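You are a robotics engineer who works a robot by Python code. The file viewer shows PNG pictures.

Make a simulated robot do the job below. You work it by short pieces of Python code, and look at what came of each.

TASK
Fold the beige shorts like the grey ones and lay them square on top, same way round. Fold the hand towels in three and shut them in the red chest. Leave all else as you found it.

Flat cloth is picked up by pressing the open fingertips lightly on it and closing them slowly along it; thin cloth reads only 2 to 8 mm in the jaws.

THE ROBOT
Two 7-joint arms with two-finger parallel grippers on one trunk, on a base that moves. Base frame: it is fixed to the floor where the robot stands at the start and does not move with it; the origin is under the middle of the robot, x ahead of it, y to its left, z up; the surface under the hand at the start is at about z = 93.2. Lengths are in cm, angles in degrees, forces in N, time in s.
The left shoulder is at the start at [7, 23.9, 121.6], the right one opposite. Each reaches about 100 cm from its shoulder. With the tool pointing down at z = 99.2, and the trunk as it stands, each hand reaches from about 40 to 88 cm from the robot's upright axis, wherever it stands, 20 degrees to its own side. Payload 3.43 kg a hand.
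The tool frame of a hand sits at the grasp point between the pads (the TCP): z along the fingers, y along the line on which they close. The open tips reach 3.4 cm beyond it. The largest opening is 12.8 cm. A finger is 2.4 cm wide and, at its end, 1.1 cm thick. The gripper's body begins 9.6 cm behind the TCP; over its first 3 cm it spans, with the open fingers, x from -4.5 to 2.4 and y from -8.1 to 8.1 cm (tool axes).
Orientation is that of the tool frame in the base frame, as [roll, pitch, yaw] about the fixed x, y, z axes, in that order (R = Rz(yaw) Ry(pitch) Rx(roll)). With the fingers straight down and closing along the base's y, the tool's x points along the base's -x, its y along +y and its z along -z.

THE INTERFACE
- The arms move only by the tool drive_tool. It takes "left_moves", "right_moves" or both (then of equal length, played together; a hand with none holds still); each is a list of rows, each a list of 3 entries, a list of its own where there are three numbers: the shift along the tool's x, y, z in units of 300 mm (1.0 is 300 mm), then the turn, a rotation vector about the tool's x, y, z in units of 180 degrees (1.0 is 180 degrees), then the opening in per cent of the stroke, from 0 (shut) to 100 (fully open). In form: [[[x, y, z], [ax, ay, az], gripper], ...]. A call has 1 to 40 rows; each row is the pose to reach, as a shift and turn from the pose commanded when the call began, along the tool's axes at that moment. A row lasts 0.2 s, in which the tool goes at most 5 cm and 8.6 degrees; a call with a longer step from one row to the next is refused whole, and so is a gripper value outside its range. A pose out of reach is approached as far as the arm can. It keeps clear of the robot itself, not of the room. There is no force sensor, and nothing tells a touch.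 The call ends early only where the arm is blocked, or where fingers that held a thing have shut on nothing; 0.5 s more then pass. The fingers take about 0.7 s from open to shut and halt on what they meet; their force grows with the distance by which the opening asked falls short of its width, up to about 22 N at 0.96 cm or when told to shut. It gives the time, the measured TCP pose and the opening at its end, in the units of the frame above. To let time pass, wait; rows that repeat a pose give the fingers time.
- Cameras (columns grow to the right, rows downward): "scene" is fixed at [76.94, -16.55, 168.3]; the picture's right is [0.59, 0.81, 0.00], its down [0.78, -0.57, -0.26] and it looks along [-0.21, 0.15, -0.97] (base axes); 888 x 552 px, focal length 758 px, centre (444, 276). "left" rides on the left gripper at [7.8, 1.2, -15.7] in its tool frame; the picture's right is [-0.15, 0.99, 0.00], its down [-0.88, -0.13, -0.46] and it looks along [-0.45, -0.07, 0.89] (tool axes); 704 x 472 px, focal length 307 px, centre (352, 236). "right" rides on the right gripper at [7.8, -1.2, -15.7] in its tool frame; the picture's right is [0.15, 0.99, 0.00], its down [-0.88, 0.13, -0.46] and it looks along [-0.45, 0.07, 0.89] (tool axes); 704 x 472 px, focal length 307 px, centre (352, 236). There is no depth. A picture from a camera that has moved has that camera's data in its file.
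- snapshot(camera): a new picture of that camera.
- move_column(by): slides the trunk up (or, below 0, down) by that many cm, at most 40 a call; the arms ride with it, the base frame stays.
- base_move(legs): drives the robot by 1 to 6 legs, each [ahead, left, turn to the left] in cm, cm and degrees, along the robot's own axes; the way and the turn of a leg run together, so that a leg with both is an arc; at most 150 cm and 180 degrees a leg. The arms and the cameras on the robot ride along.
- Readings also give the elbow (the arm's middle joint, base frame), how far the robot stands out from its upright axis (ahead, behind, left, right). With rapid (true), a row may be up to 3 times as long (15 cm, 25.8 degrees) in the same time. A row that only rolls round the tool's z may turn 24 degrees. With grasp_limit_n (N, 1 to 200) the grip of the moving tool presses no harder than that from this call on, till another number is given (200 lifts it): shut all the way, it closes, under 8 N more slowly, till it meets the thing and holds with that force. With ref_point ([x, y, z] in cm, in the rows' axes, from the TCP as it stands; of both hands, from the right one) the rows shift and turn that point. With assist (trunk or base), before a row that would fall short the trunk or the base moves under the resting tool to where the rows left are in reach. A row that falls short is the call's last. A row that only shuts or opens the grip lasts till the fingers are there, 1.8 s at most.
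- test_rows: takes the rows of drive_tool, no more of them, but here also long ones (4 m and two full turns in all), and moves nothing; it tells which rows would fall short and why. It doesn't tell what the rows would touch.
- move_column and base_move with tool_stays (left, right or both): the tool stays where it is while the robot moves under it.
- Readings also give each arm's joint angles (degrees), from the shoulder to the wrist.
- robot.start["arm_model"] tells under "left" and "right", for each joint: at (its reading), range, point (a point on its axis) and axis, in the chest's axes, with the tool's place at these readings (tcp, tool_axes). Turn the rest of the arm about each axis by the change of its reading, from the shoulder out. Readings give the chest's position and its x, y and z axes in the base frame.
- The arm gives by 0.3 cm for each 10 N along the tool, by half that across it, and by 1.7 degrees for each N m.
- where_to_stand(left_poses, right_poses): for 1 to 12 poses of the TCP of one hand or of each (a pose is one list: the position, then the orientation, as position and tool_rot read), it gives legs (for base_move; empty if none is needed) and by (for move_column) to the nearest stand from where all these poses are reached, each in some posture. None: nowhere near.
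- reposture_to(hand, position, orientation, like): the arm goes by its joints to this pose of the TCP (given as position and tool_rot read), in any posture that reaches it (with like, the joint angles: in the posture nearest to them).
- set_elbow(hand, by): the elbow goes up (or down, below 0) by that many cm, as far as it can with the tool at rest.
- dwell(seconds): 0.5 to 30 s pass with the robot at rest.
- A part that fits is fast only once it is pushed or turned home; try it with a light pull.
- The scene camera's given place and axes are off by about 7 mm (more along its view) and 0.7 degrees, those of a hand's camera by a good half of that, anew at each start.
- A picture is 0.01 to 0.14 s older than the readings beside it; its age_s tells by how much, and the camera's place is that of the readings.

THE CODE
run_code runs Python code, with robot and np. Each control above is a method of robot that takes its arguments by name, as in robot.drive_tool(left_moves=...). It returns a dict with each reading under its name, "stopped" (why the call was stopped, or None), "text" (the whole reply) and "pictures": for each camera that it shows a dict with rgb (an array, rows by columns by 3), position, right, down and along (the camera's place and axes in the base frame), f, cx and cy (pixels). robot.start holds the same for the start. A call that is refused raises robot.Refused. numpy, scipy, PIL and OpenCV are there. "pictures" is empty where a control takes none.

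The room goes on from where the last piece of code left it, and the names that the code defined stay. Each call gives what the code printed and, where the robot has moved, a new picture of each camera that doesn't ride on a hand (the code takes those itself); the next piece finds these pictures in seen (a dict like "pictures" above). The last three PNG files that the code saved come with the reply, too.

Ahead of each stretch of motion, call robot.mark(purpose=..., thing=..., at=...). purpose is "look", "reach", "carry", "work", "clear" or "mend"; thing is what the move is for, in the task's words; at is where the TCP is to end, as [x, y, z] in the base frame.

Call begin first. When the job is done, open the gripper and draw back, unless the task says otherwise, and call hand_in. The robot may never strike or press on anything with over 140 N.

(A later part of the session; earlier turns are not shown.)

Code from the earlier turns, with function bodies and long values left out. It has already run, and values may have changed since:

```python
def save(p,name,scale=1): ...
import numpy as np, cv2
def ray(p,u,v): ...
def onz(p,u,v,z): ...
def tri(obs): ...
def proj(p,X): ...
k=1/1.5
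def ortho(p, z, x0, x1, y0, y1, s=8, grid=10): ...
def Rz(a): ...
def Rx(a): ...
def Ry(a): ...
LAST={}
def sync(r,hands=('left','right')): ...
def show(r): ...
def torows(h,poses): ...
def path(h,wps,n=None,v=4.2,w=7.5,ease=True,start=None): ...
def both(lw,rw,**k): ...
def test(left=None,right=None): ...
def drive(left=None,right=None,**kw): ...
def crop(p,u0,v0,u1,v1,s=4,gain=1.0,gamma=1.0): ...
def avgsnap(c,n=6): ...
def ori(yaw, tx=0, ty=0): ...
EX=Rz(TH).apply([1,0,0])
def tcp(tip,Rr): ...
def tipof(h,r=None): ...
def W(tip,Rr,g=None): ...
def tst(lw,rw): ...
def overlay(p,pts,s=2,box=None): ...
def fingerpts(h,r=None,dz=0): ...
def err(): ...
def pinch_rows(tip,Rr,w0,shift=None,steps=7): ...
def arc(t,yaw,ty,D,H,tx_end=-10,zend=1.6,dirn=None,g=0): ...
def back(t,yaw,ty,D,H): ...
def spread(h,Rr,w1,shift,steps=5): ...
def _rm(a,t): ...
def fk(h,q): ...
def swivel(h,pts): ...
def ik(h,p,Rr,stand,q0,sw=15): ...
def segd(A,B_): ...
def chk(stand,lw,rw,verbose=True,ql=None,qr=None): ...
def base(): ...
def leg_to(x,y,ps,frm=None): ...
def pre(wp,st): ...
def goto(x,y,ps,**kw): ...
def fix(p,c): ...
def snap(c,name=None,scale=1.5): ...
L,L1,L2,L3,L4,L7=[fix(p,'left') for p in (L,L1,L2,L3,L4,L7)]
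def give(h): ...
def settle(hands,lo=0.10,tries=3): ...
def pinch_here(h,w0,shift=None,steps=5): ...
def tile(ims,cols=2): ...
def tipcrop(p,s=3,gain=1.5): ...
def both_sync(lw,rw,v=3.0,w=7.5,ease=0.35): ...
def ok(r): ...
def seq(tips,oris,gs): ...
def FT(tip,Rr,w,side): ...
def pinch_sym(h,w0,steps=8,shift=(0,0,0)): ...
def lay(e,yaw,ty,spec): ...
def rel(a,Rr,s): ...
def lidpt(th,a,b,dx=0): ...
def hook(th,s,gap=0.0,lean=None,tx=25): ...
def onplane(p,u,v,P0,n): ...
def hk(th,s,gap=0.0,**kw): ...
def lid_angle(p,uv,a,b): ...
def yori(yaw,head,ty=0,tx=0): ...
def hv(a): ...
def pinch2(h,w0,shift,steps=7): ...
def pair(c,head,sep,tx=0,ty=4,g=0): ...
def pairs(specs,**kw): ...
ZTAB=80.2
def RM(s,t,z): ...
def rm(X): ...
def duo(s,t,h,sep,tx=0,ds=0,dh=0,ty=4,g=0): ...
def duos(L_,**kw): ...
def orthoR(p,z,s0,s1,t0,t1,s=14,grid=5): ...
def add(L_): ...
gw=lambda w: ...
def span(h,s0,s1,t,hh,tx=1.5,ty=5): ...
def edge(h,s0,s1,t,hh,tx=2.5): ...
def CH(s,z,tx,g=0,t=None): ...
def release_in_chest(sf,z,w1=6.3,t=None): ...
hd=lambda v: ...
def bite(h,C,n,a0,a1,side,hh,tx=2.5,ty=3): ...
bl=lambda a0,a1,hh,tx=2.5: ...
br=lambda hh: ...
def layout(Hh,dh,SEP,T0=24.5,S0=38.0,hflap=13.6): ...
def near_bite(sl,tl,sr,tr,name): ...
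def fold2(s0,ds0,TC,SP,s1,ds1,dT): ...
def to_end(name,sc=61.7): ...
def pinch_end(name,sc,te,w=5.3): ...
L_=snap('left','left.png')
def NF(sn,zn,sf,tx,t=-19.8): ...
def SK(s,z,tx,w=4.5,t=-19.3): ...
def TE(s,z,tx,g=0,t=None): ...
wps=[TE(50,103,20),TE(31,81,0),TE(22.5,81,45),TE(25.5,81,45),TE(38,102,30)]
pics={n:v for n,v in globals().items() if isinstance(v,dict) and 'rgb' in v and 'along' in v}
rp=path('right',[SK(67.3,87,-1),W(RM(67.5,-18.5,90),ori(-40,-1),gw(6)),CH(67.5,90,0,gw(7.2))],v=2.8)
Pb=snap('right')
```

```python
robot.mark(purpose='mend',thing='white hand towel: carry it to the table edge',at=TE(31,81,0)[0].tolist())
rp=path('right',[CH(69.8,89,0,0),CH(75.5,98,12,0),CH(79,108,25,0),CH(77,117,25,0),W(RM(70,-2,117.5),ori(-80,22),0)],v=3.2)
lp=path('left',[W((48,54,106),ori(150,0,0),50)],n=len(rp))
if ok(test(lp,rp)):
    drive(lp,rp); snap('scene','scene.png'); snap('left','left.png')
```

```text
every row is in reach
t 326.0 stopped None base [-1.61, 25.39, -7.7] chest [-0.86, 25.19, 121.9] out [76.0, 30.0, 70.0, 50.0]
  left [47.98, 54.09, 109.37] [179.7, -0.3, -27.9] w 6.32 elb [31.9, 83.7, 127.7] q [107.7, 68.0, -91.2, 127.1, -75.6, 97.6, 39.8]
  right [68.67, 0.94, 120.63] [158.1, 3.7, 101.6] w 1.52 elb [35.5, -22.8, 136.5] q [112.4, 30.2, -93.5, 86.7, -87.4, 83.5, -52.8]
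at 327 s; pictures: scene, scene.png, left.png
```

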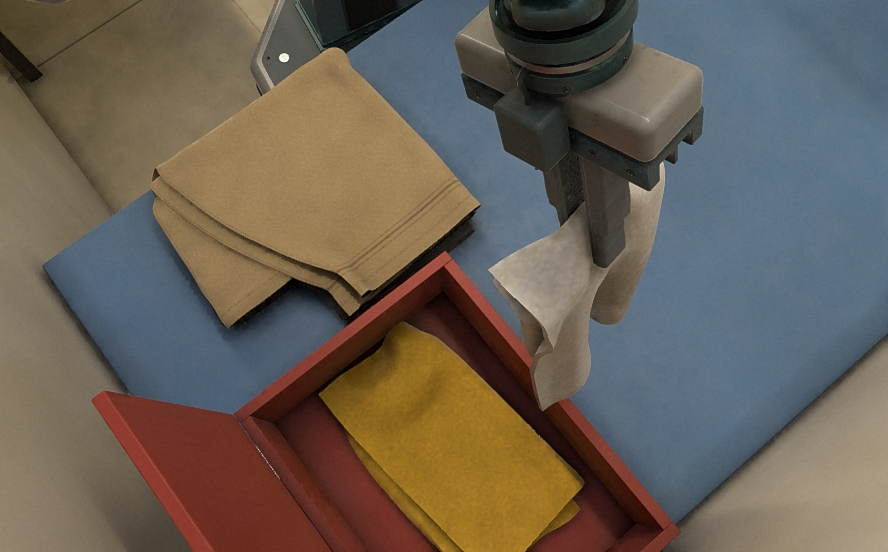

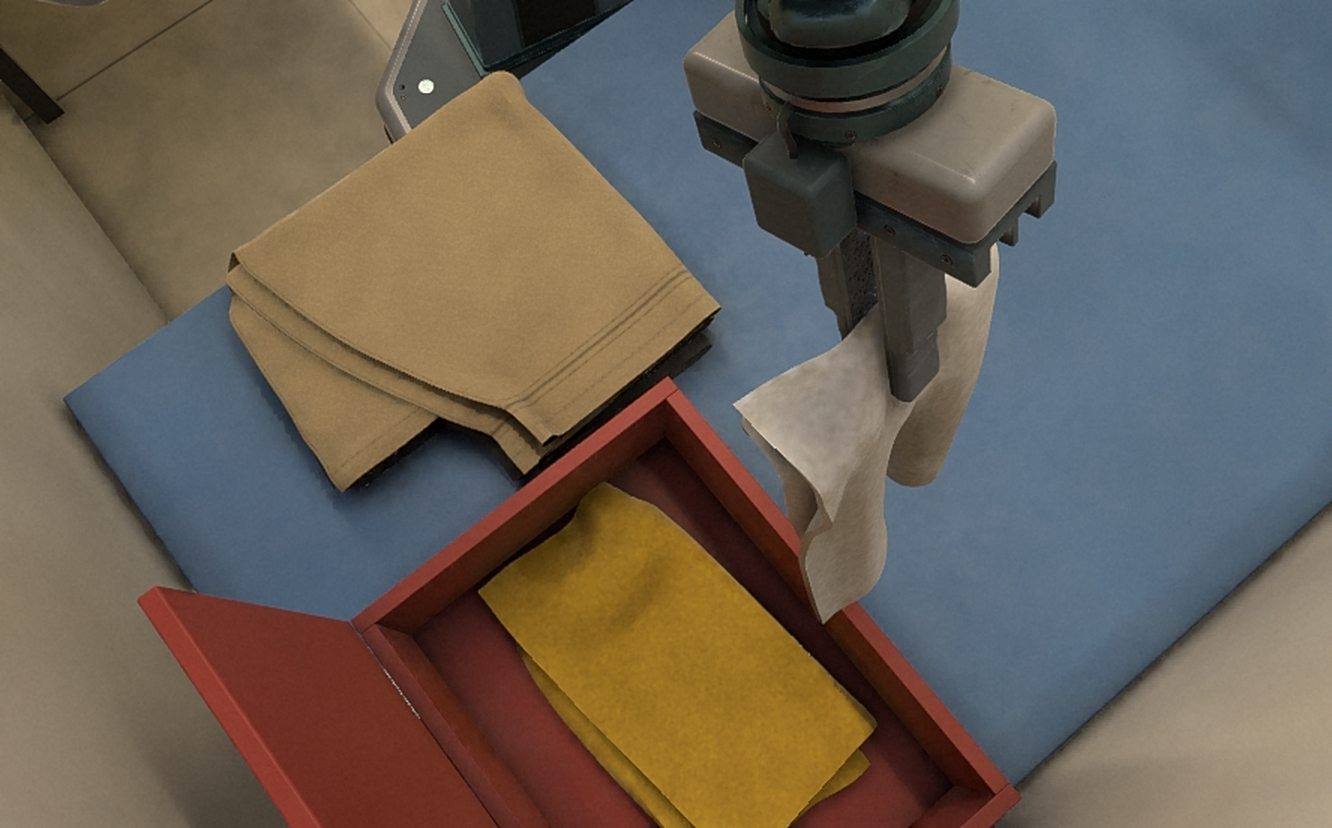

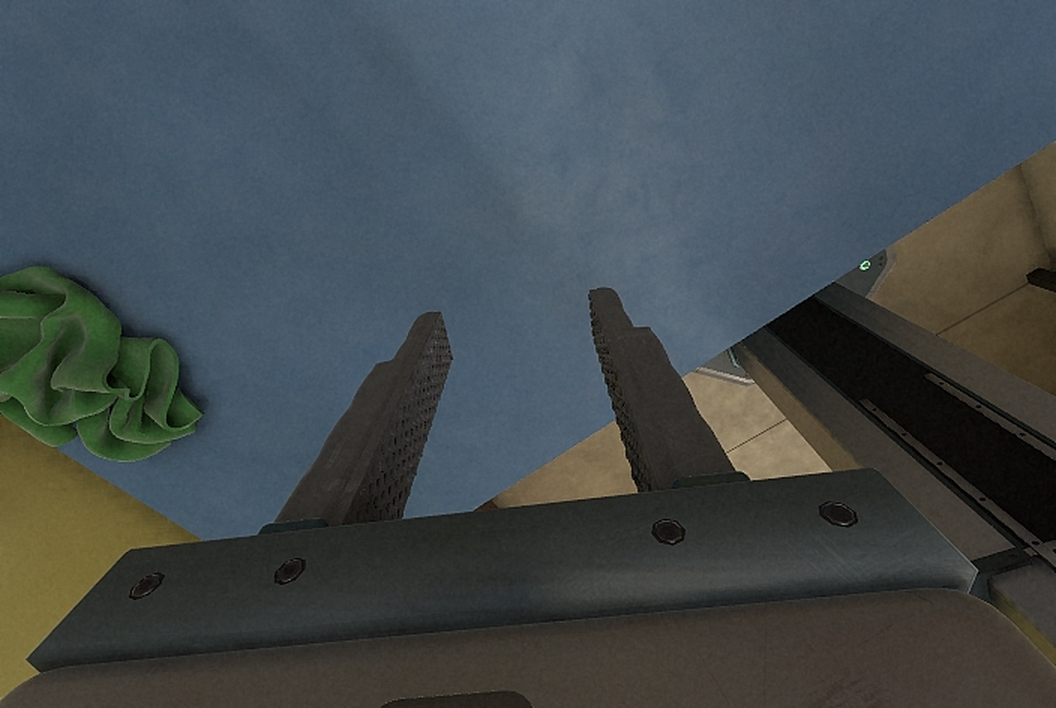

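```python
Lg=snap('left')
tile([ortho(p,0,-110,30,-20,160,4,20) for p in (L_,Lg,L2,L1)],2).save('a.png')
crop(Lg,0,160,160,320,6,1.8).save('b.png')
```

```text
at 330 s; pictures: a.png, b.png
```

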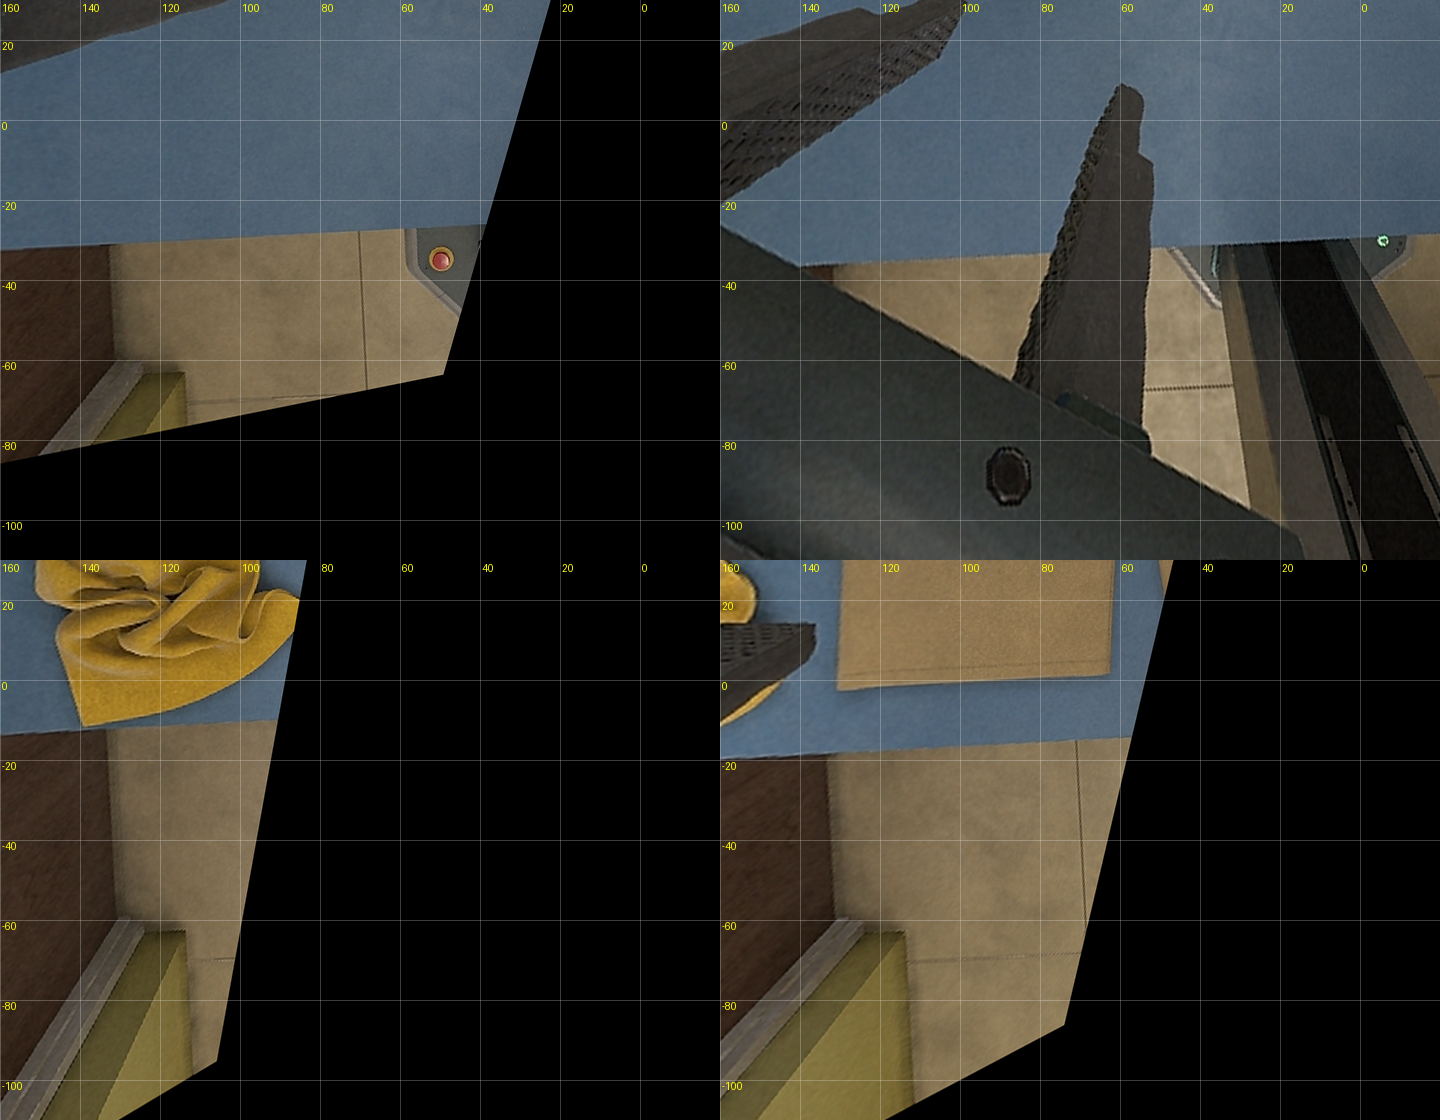

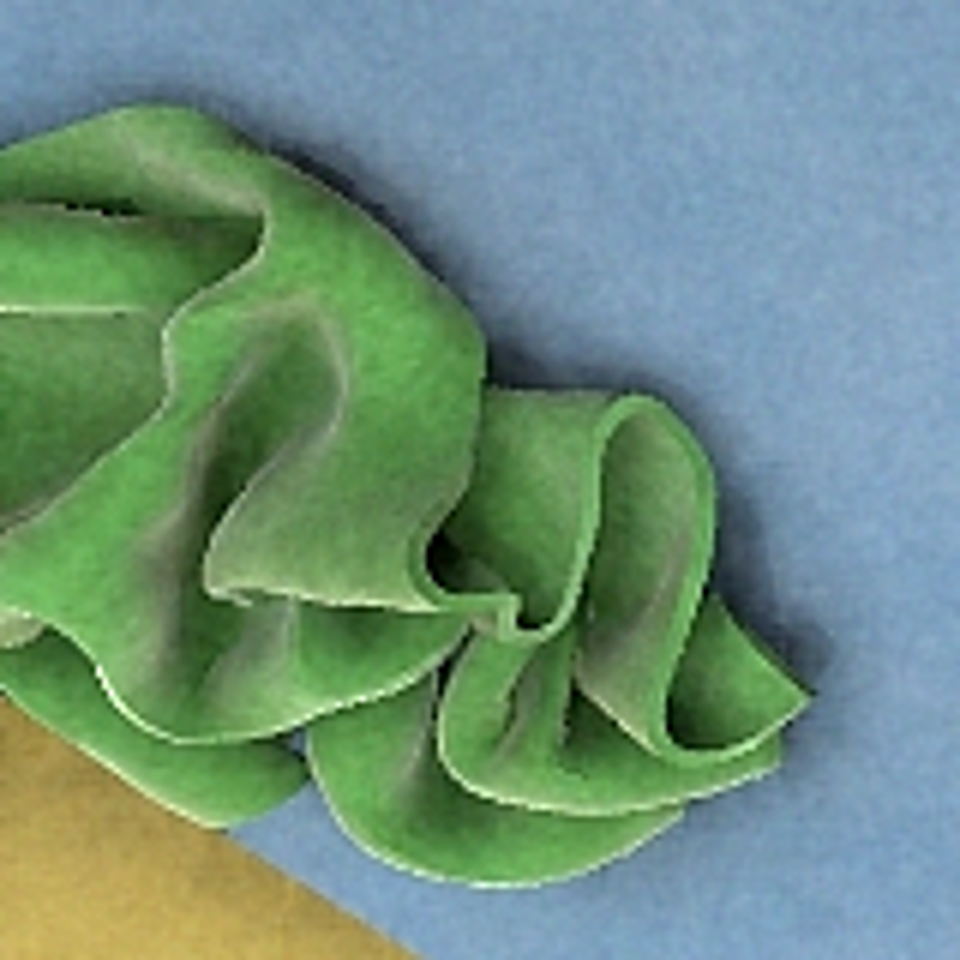

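```python
for uv in [(480,508),(600,428),(700,364),(900,243),(1050,145)]:
    print(np.round(rm(onz(Lg,uv[0]*k,uv[1]*k,ZTAB)),1),end=' ')
for uv in [(872,20),(873,200),(874,450)]:
    print(np.round(rm(onz(L_,uv[0]*k,uv[1]*k,ZTAB)),1),end=' ')
print()
STE=(-31,64,-21)
w0=TE(52,116,25); pw=pre(w0,STE); print(pw[0])
chk((*STE,121.2),None,[w0,TE(52,102,28),TE(42,91.5,14),TE(32,81,0),TE(22.5,81,45),TE(25.5,81,45),TE(38,102,30)])
```

```text
[25.  79.6 80.2] [25.7 60.1 80.2] [25.8 46.6 80.2] [25.4 24.8 80.2] [25.8 11.5 80.2] [25.4 40.  80.2] [25.3 53.2 80.2] [25.  81.3 80.2] 
[ 86.55   3.17 119.08]
R e0.7 q[ 104   -3  -85   10  -88   79 -100] elb[  7.  30. 132.] 
R e0.0 q[  97   10 -103   40  -80   60  -84] elb[  5.  20. 126.] 
R e0.0 q[  94   18 -106   57  -82   66  -74] elb[  2.  15. 123.] 
R e0.0 q[  87   22 -108   65  -84   72  -71] elb[  0.  13. 118.] 
R e0.0 q[  71   55 -102  117 -157   45  -21] elb[-21.  -1. 112.] 
R e0.0 q[  77   51 -108  113 -156   43  -18] elb[-18.   0. 114.] 
R e0.0 q[ 103   34 -105   88  -95   57  -56] elb[ -7.   7. 129.]
at 330 s; pictures: none, as the robot has not moved
```

```python
SE=25.5; TL=21.0
drive(left=path('left',[W((58,39,108),ori(95,0,0),50)],v=4))
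goto(*STE)
rp=path('right',[TE(45,111,26),TE(52.5,104,29),TE(52.6,101.5,29),TE(50,99,26),TE(42,91.3,14),TE(34.6,84,3),TE(32.3,81.6,-1)],v=2.6)
if ok(test(right=rp)):
    drive(right=rp); P=snap('right','right.png'); snap('left','left.png')
    orthoR(P,81.5,20,60,5,37,s=20).save('a.png')
```

```text
t 332.7 stopped None base [-1.61, 25.39, -7.7] chest [-0.81, 25.1, 121.91] out [76.0, 30.0, 58.0, 50.0]
  left [57.91, 38.9, 111.45] [-179.9, -0.2, -82.6] w 6.32 elb [44.8, 70.0, 130.0] q [103.5, 42.6, -87.6, 107.3, -77.2, 97.7, -9.2]
  right [68.61, 0.81, 120.69] [158.1, 3.7, 101.6] w 1.52 elb [35.4, -22.9, 136.6] q [112.5, 30.3, -93.4, 86.9, -87.4, 83.6, -52.7]
t 336.0 stopped None base [-30.83, 63.08, -20.2] chest [-30.35, 63.32, 121.91] out [76.0, 30.0, 58.0, 50.0]
  left [29.93, 63.96, 111.5] [-179.9, -0.2, -95.2] w 6.32 elb [24.0, 97.1, 130.0] q [103.5, 42.6, -87.6, 107.4, -77.2, 97.7, -9.1]
  right [32.09, 24.43, 120.79] [158.2, 4.0, 89.1] w 1.48 elb [-5.4, 8.6, 136.6] q [112.6, 30.1, -93.5, 86.7, -87.4, 83.8, -53.0]
every row is in reach
t 341.0 stopped None base [-30.83, 63.09, -20.3] chest [-30.28, 63.28, 121.97] out [80.0, 30.0, 58.0, 46.0]
  left [30.0, 63.9, 111.45] [-179.9, -0.2, -95.2] w 6.32 elb [24.0, 97.1, 130.0] q [103.5, 42.6, -87.6, 107.5, -77.3, 97.6, -9.1]
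  right [31.58, 22.28, 85.04] [-179.1, -0.2, 92.4] w 1.52 elb [0.6, 11.5, 117.5] q [84.6, 23.1, -101.9, 68.0, -89.0, 75.7, -67.4]
at 342 s; pictures: scene, right.png, left.png, a.png
```

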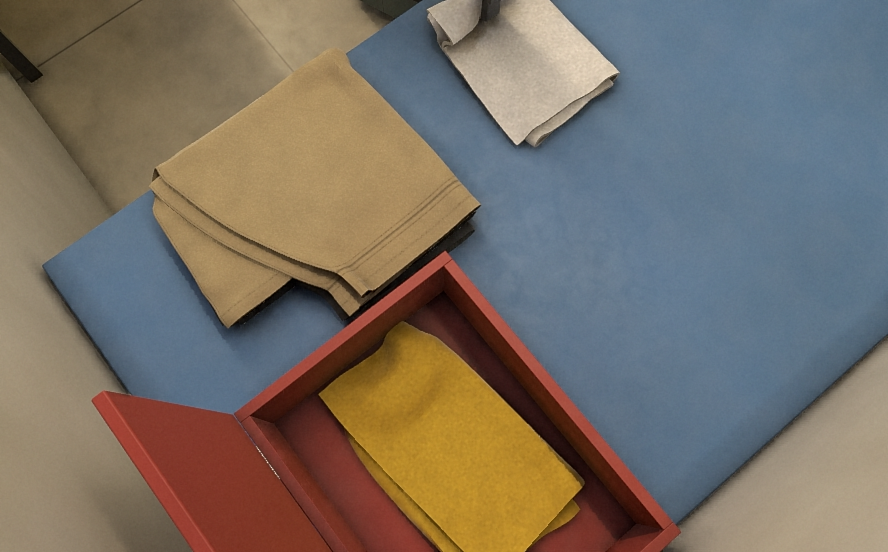

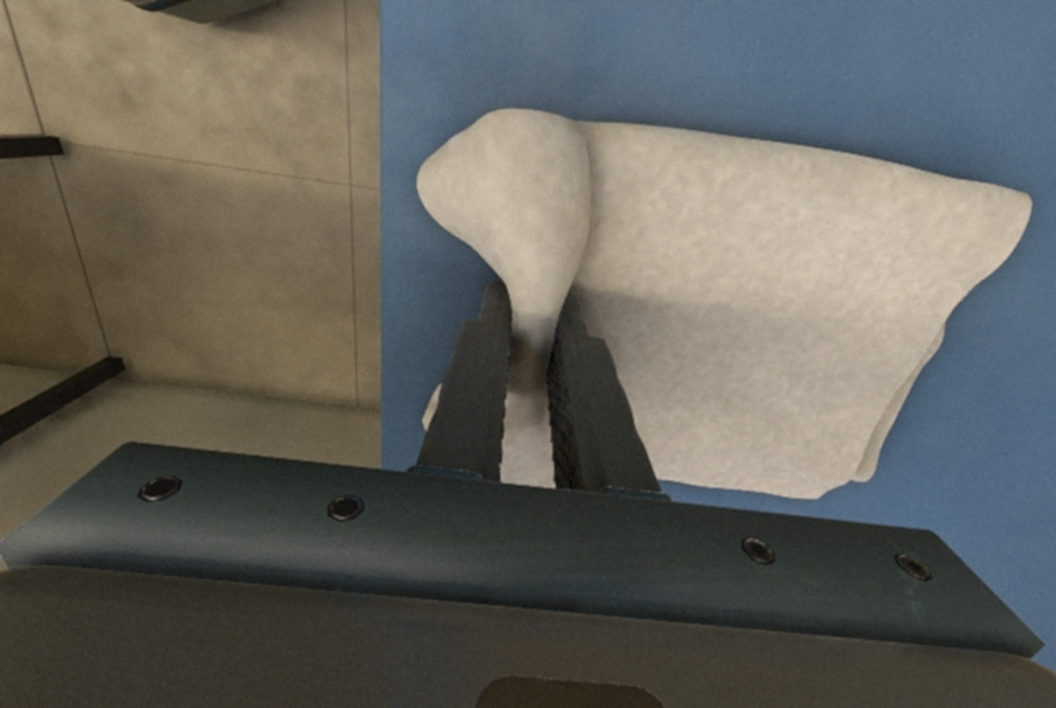

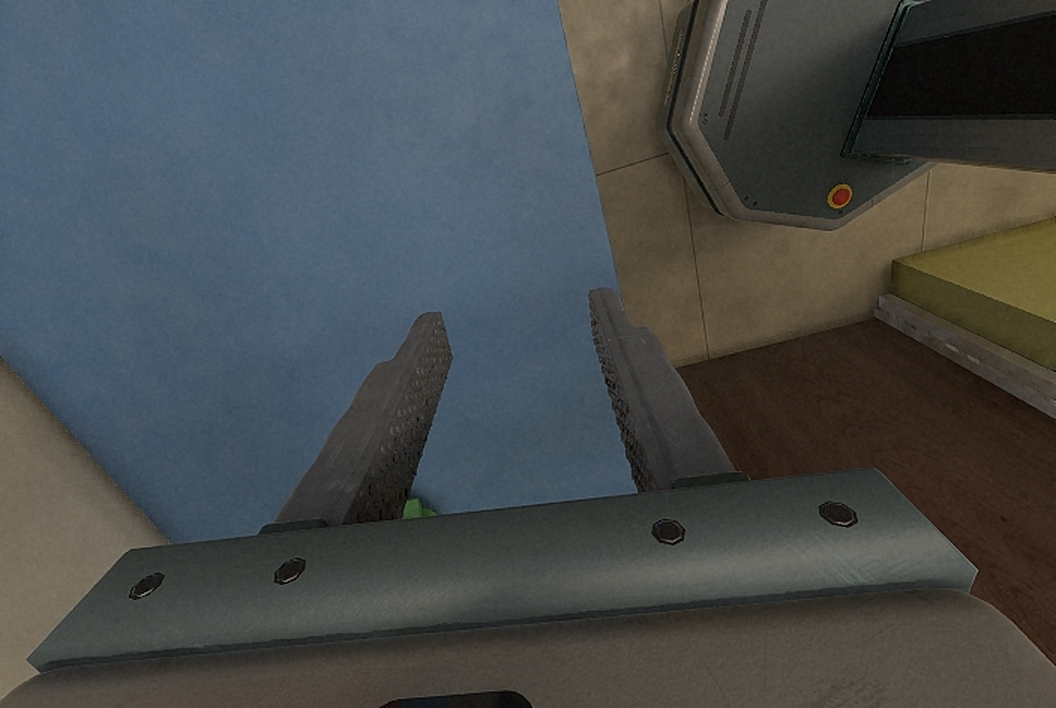

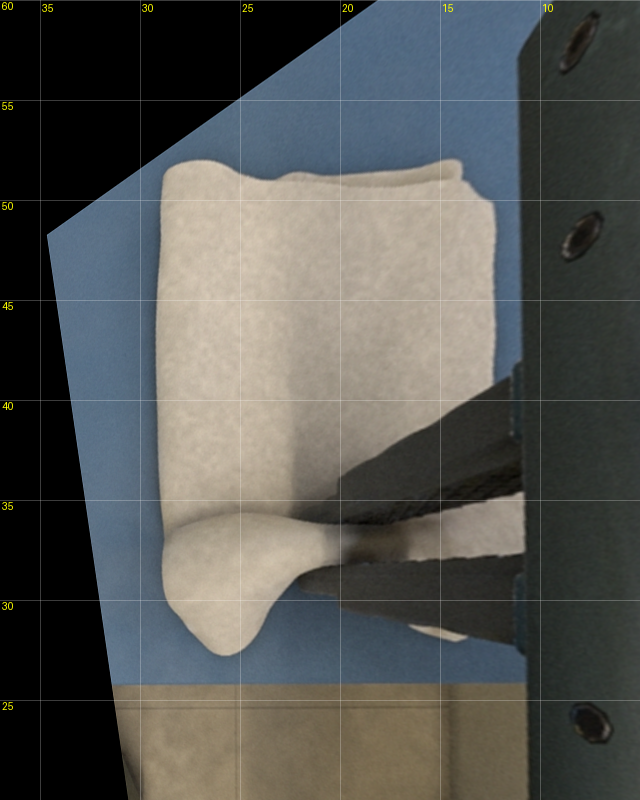

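```python
SE=25.85
def NT(sn,zn,sf,tx,t=None):
    w=(sf-sn)/np.cos(np.radians(tx))
    return TE((sn+sf)/2,zn+w/2*np.sin(np.radians(tx)),tx,gw(w),t)
rp=[TE(32.3,81.0,0,0)]+[NT(sn,80.85,33.1,0.5) for sn in (31,29.8,28.6,27.4,26.2,25,24,23.5)]
drive(right=rp); P=snap('right','right.png'); S=snap('scene'); print(give('right'))
tile([orthoR(p,81.5,18,56,5,37,s=20) for p in (S,P)]).save('a.png')
```

```text
t 344.2 stopped None base [-30.83, 63.09, -20.3] chest [-30.3, 63.27, 121.96] out [76.0, 30.0, 58.0, 50.0]
  left [30.0, 63.88, 111.45] [-179.9, -0.2, -95.2] w 6.32 elb [24.0, 97.1, 130.0] q [103.5, 42.6, -87.6, 107.4, -77.3, 97.6, -9.1]
  right [27.48, 22.21, 84.39] [179.0, 0.0, 92.3] w 9.59 elb [-2.59, 8.0, 117.7] q [84.7, 29.4, -102.8, 80.6, -92.8, 73.0, -60.4]
0.09824049618617892
at 344 s; pictures: scene, right.png, a.png
```

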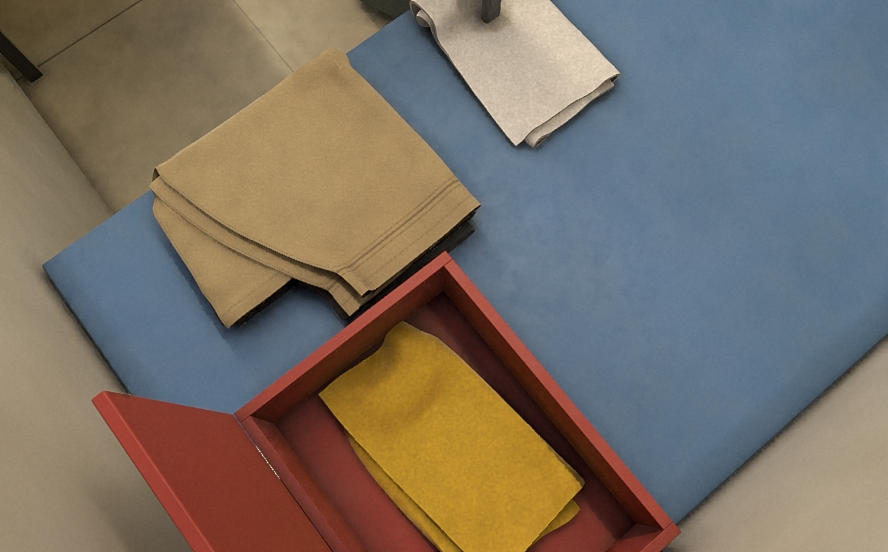

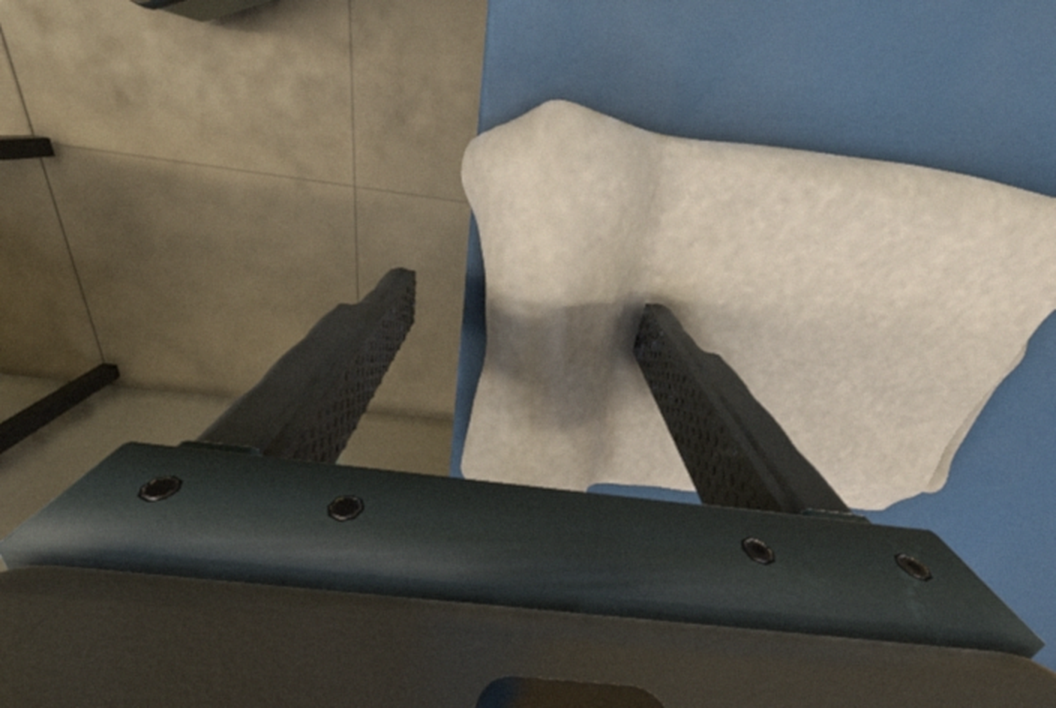

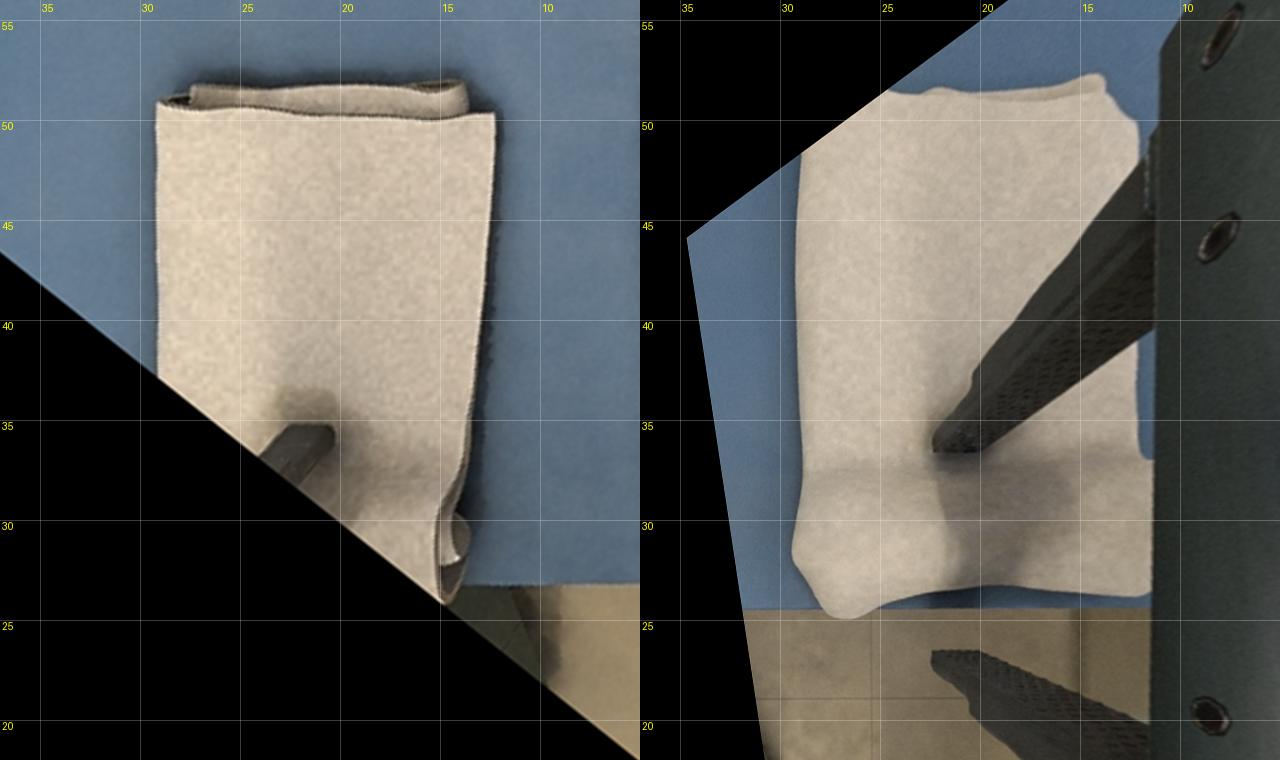

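```python
crop(S,395,0,515,70,12,1.5).save('a.png')
```

```text
at 344 s; pictures: a.png
```

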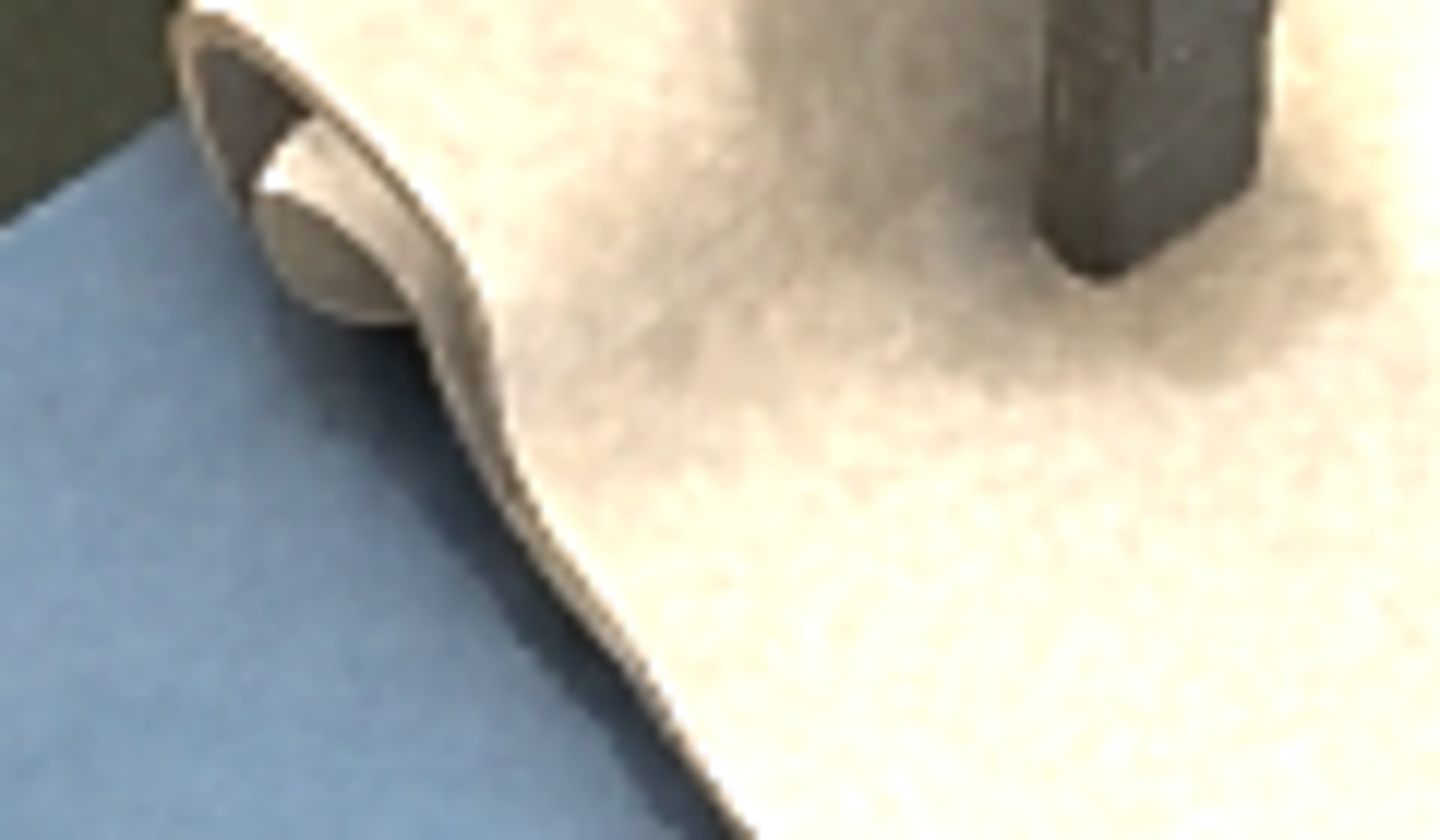

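```python
rp=[NT(23.5-d,80.68,33.1-d,0.5) for d in (0,0.4,1.0,1.7,2.3,2.6)]
drive(right=rp); P=snap('right','right.png'); S=snap('scene'); print(give('right'))
tile([orthoR(p,81.5,18,56,5,37,s=20) for p in (S,P)]).save('a.png'); crop(S,385,0,505,70,12,1.3).save('b.png')
```

```text
t 345.9 stopped None base [-30.83, 63.09, -20.3] chest [-30.32, 63.28, 121.97] out [73.0, 30.0, 58.0, 52.0]
  left [30.0, 63.89, 111.44] [-179.9, -0.2, -95.2] w 6.32 elb [24.0, 97.1, 130.0] q [103.5, 42.6, -87.6, 107.4, -77.3, 97.6, -9.1]
  right [24.92, 22.06, 84.24] [178.7, -0.1, 92.3] w 9.63 elb [-4.4, 6.4, 117.8] q [84.8, 32.6, -103.3, 86.7, -94.5, 72.4, -57.1]
0.11824049618616073
at 346 s; pictures: scene, right.png, a.png, b.png
```

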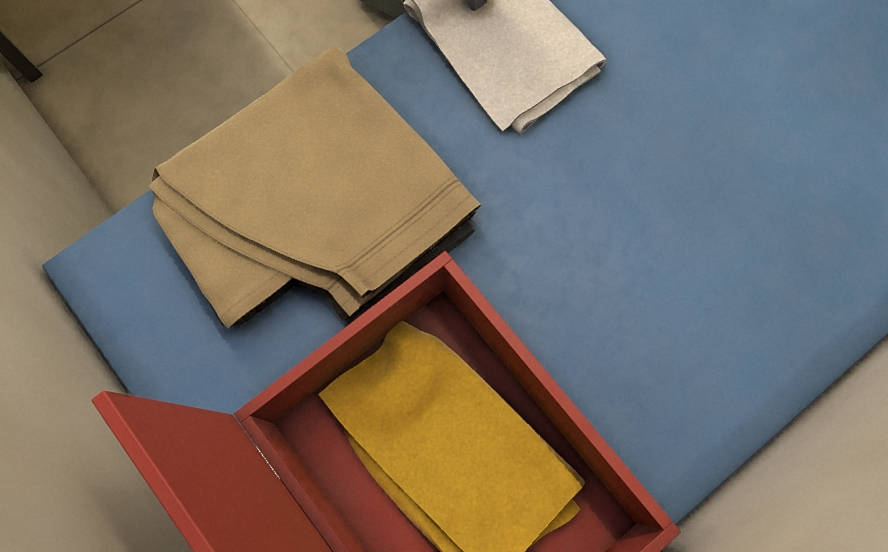

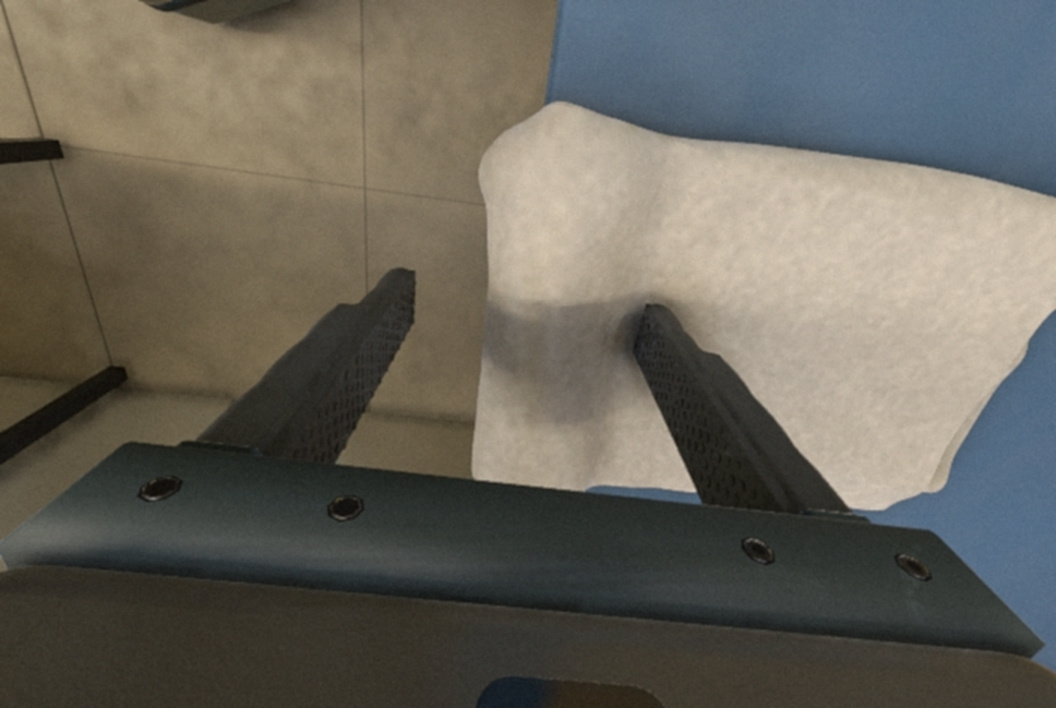

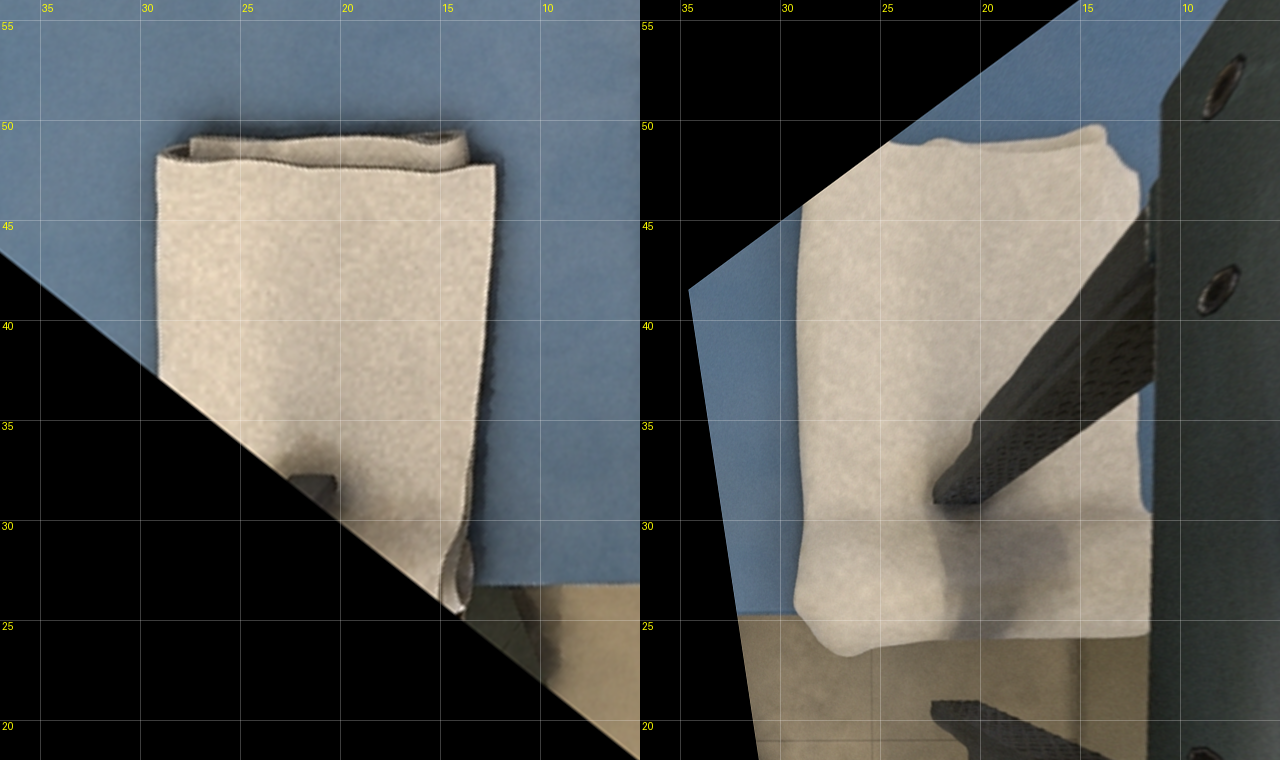

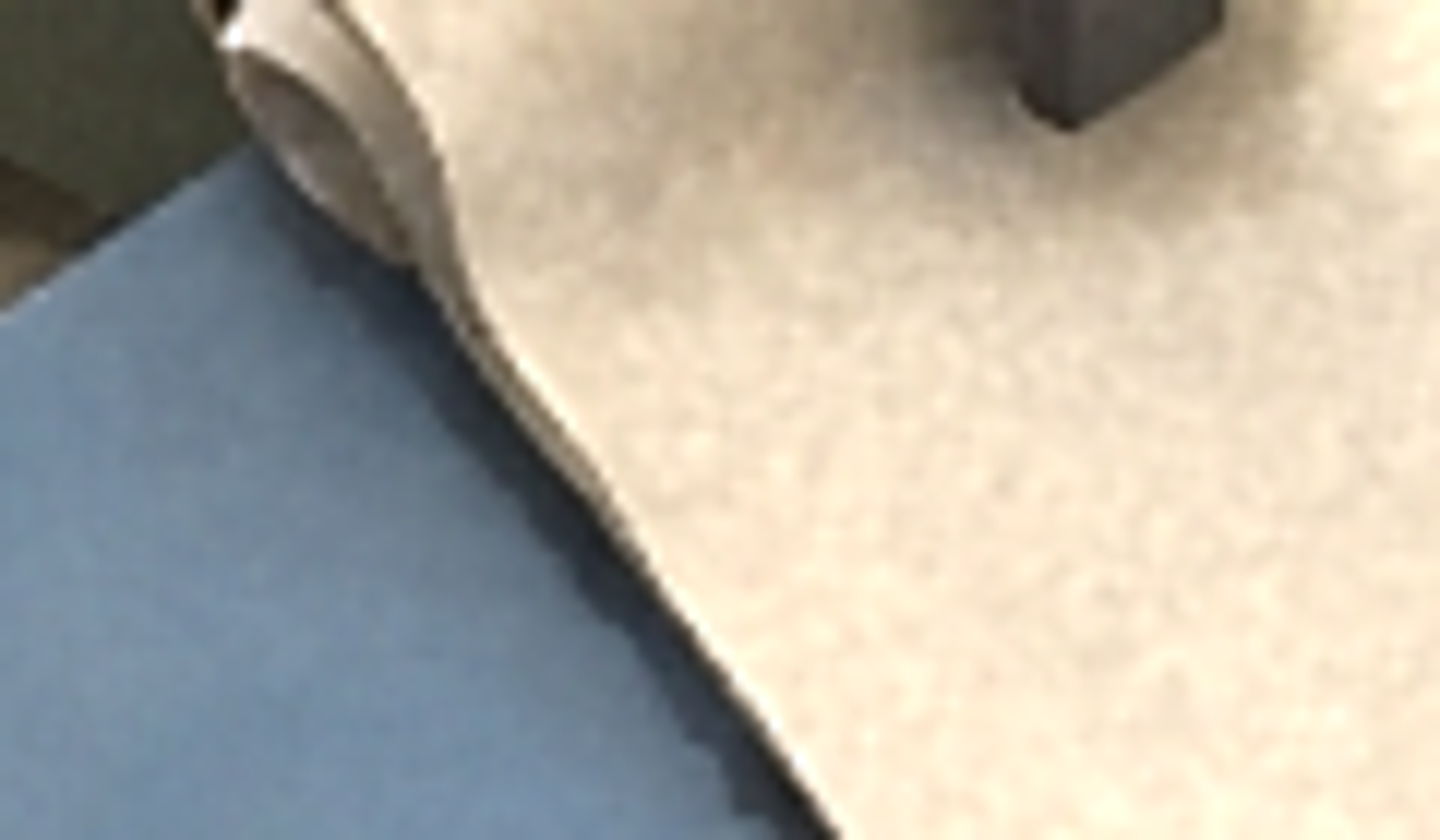

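```python
rp=[NT(23.5-d,80.68,33.1-d,0.5) for d in (3.1,3.8,4.4,4.8)]
drive(right=rp); P=snap('right','right.png'); S=snap('scene'); print(give('right'))
tile([orthoR(p,81.5,16,54,5,37,s=20) for p in (S,P)]).save('a.png'); crop(S,375,0,495,70,12,1.3).save('b.png')
```

```text
t 347.3 stopped None base [-30.83, 63.09, -20.3] chest [-30.34, 63.27, 121.97] out [71.0, 30.0, 58.0, 54.0]
  left [29.99, 63.88, 111.46] [-179.9, -0.2, -95.2] w 6.32 elb [24.0, 97.1, 130.0] q [103.5, 42.6, -87.6, 107.4, -77.3, 97.6, -9.1]
  right [22.69, 21.94, 84.24] [178.7, 0.0, 92.4] w 9.59 elb [-5.9, 5.1, 117.9] q [84.9, 35.2, -103.7, 91.6, -95.8, 72.3, -54.8]
0.11824049618616073
at 348 s; pictures: scene, right.png, a.png, b.png
```

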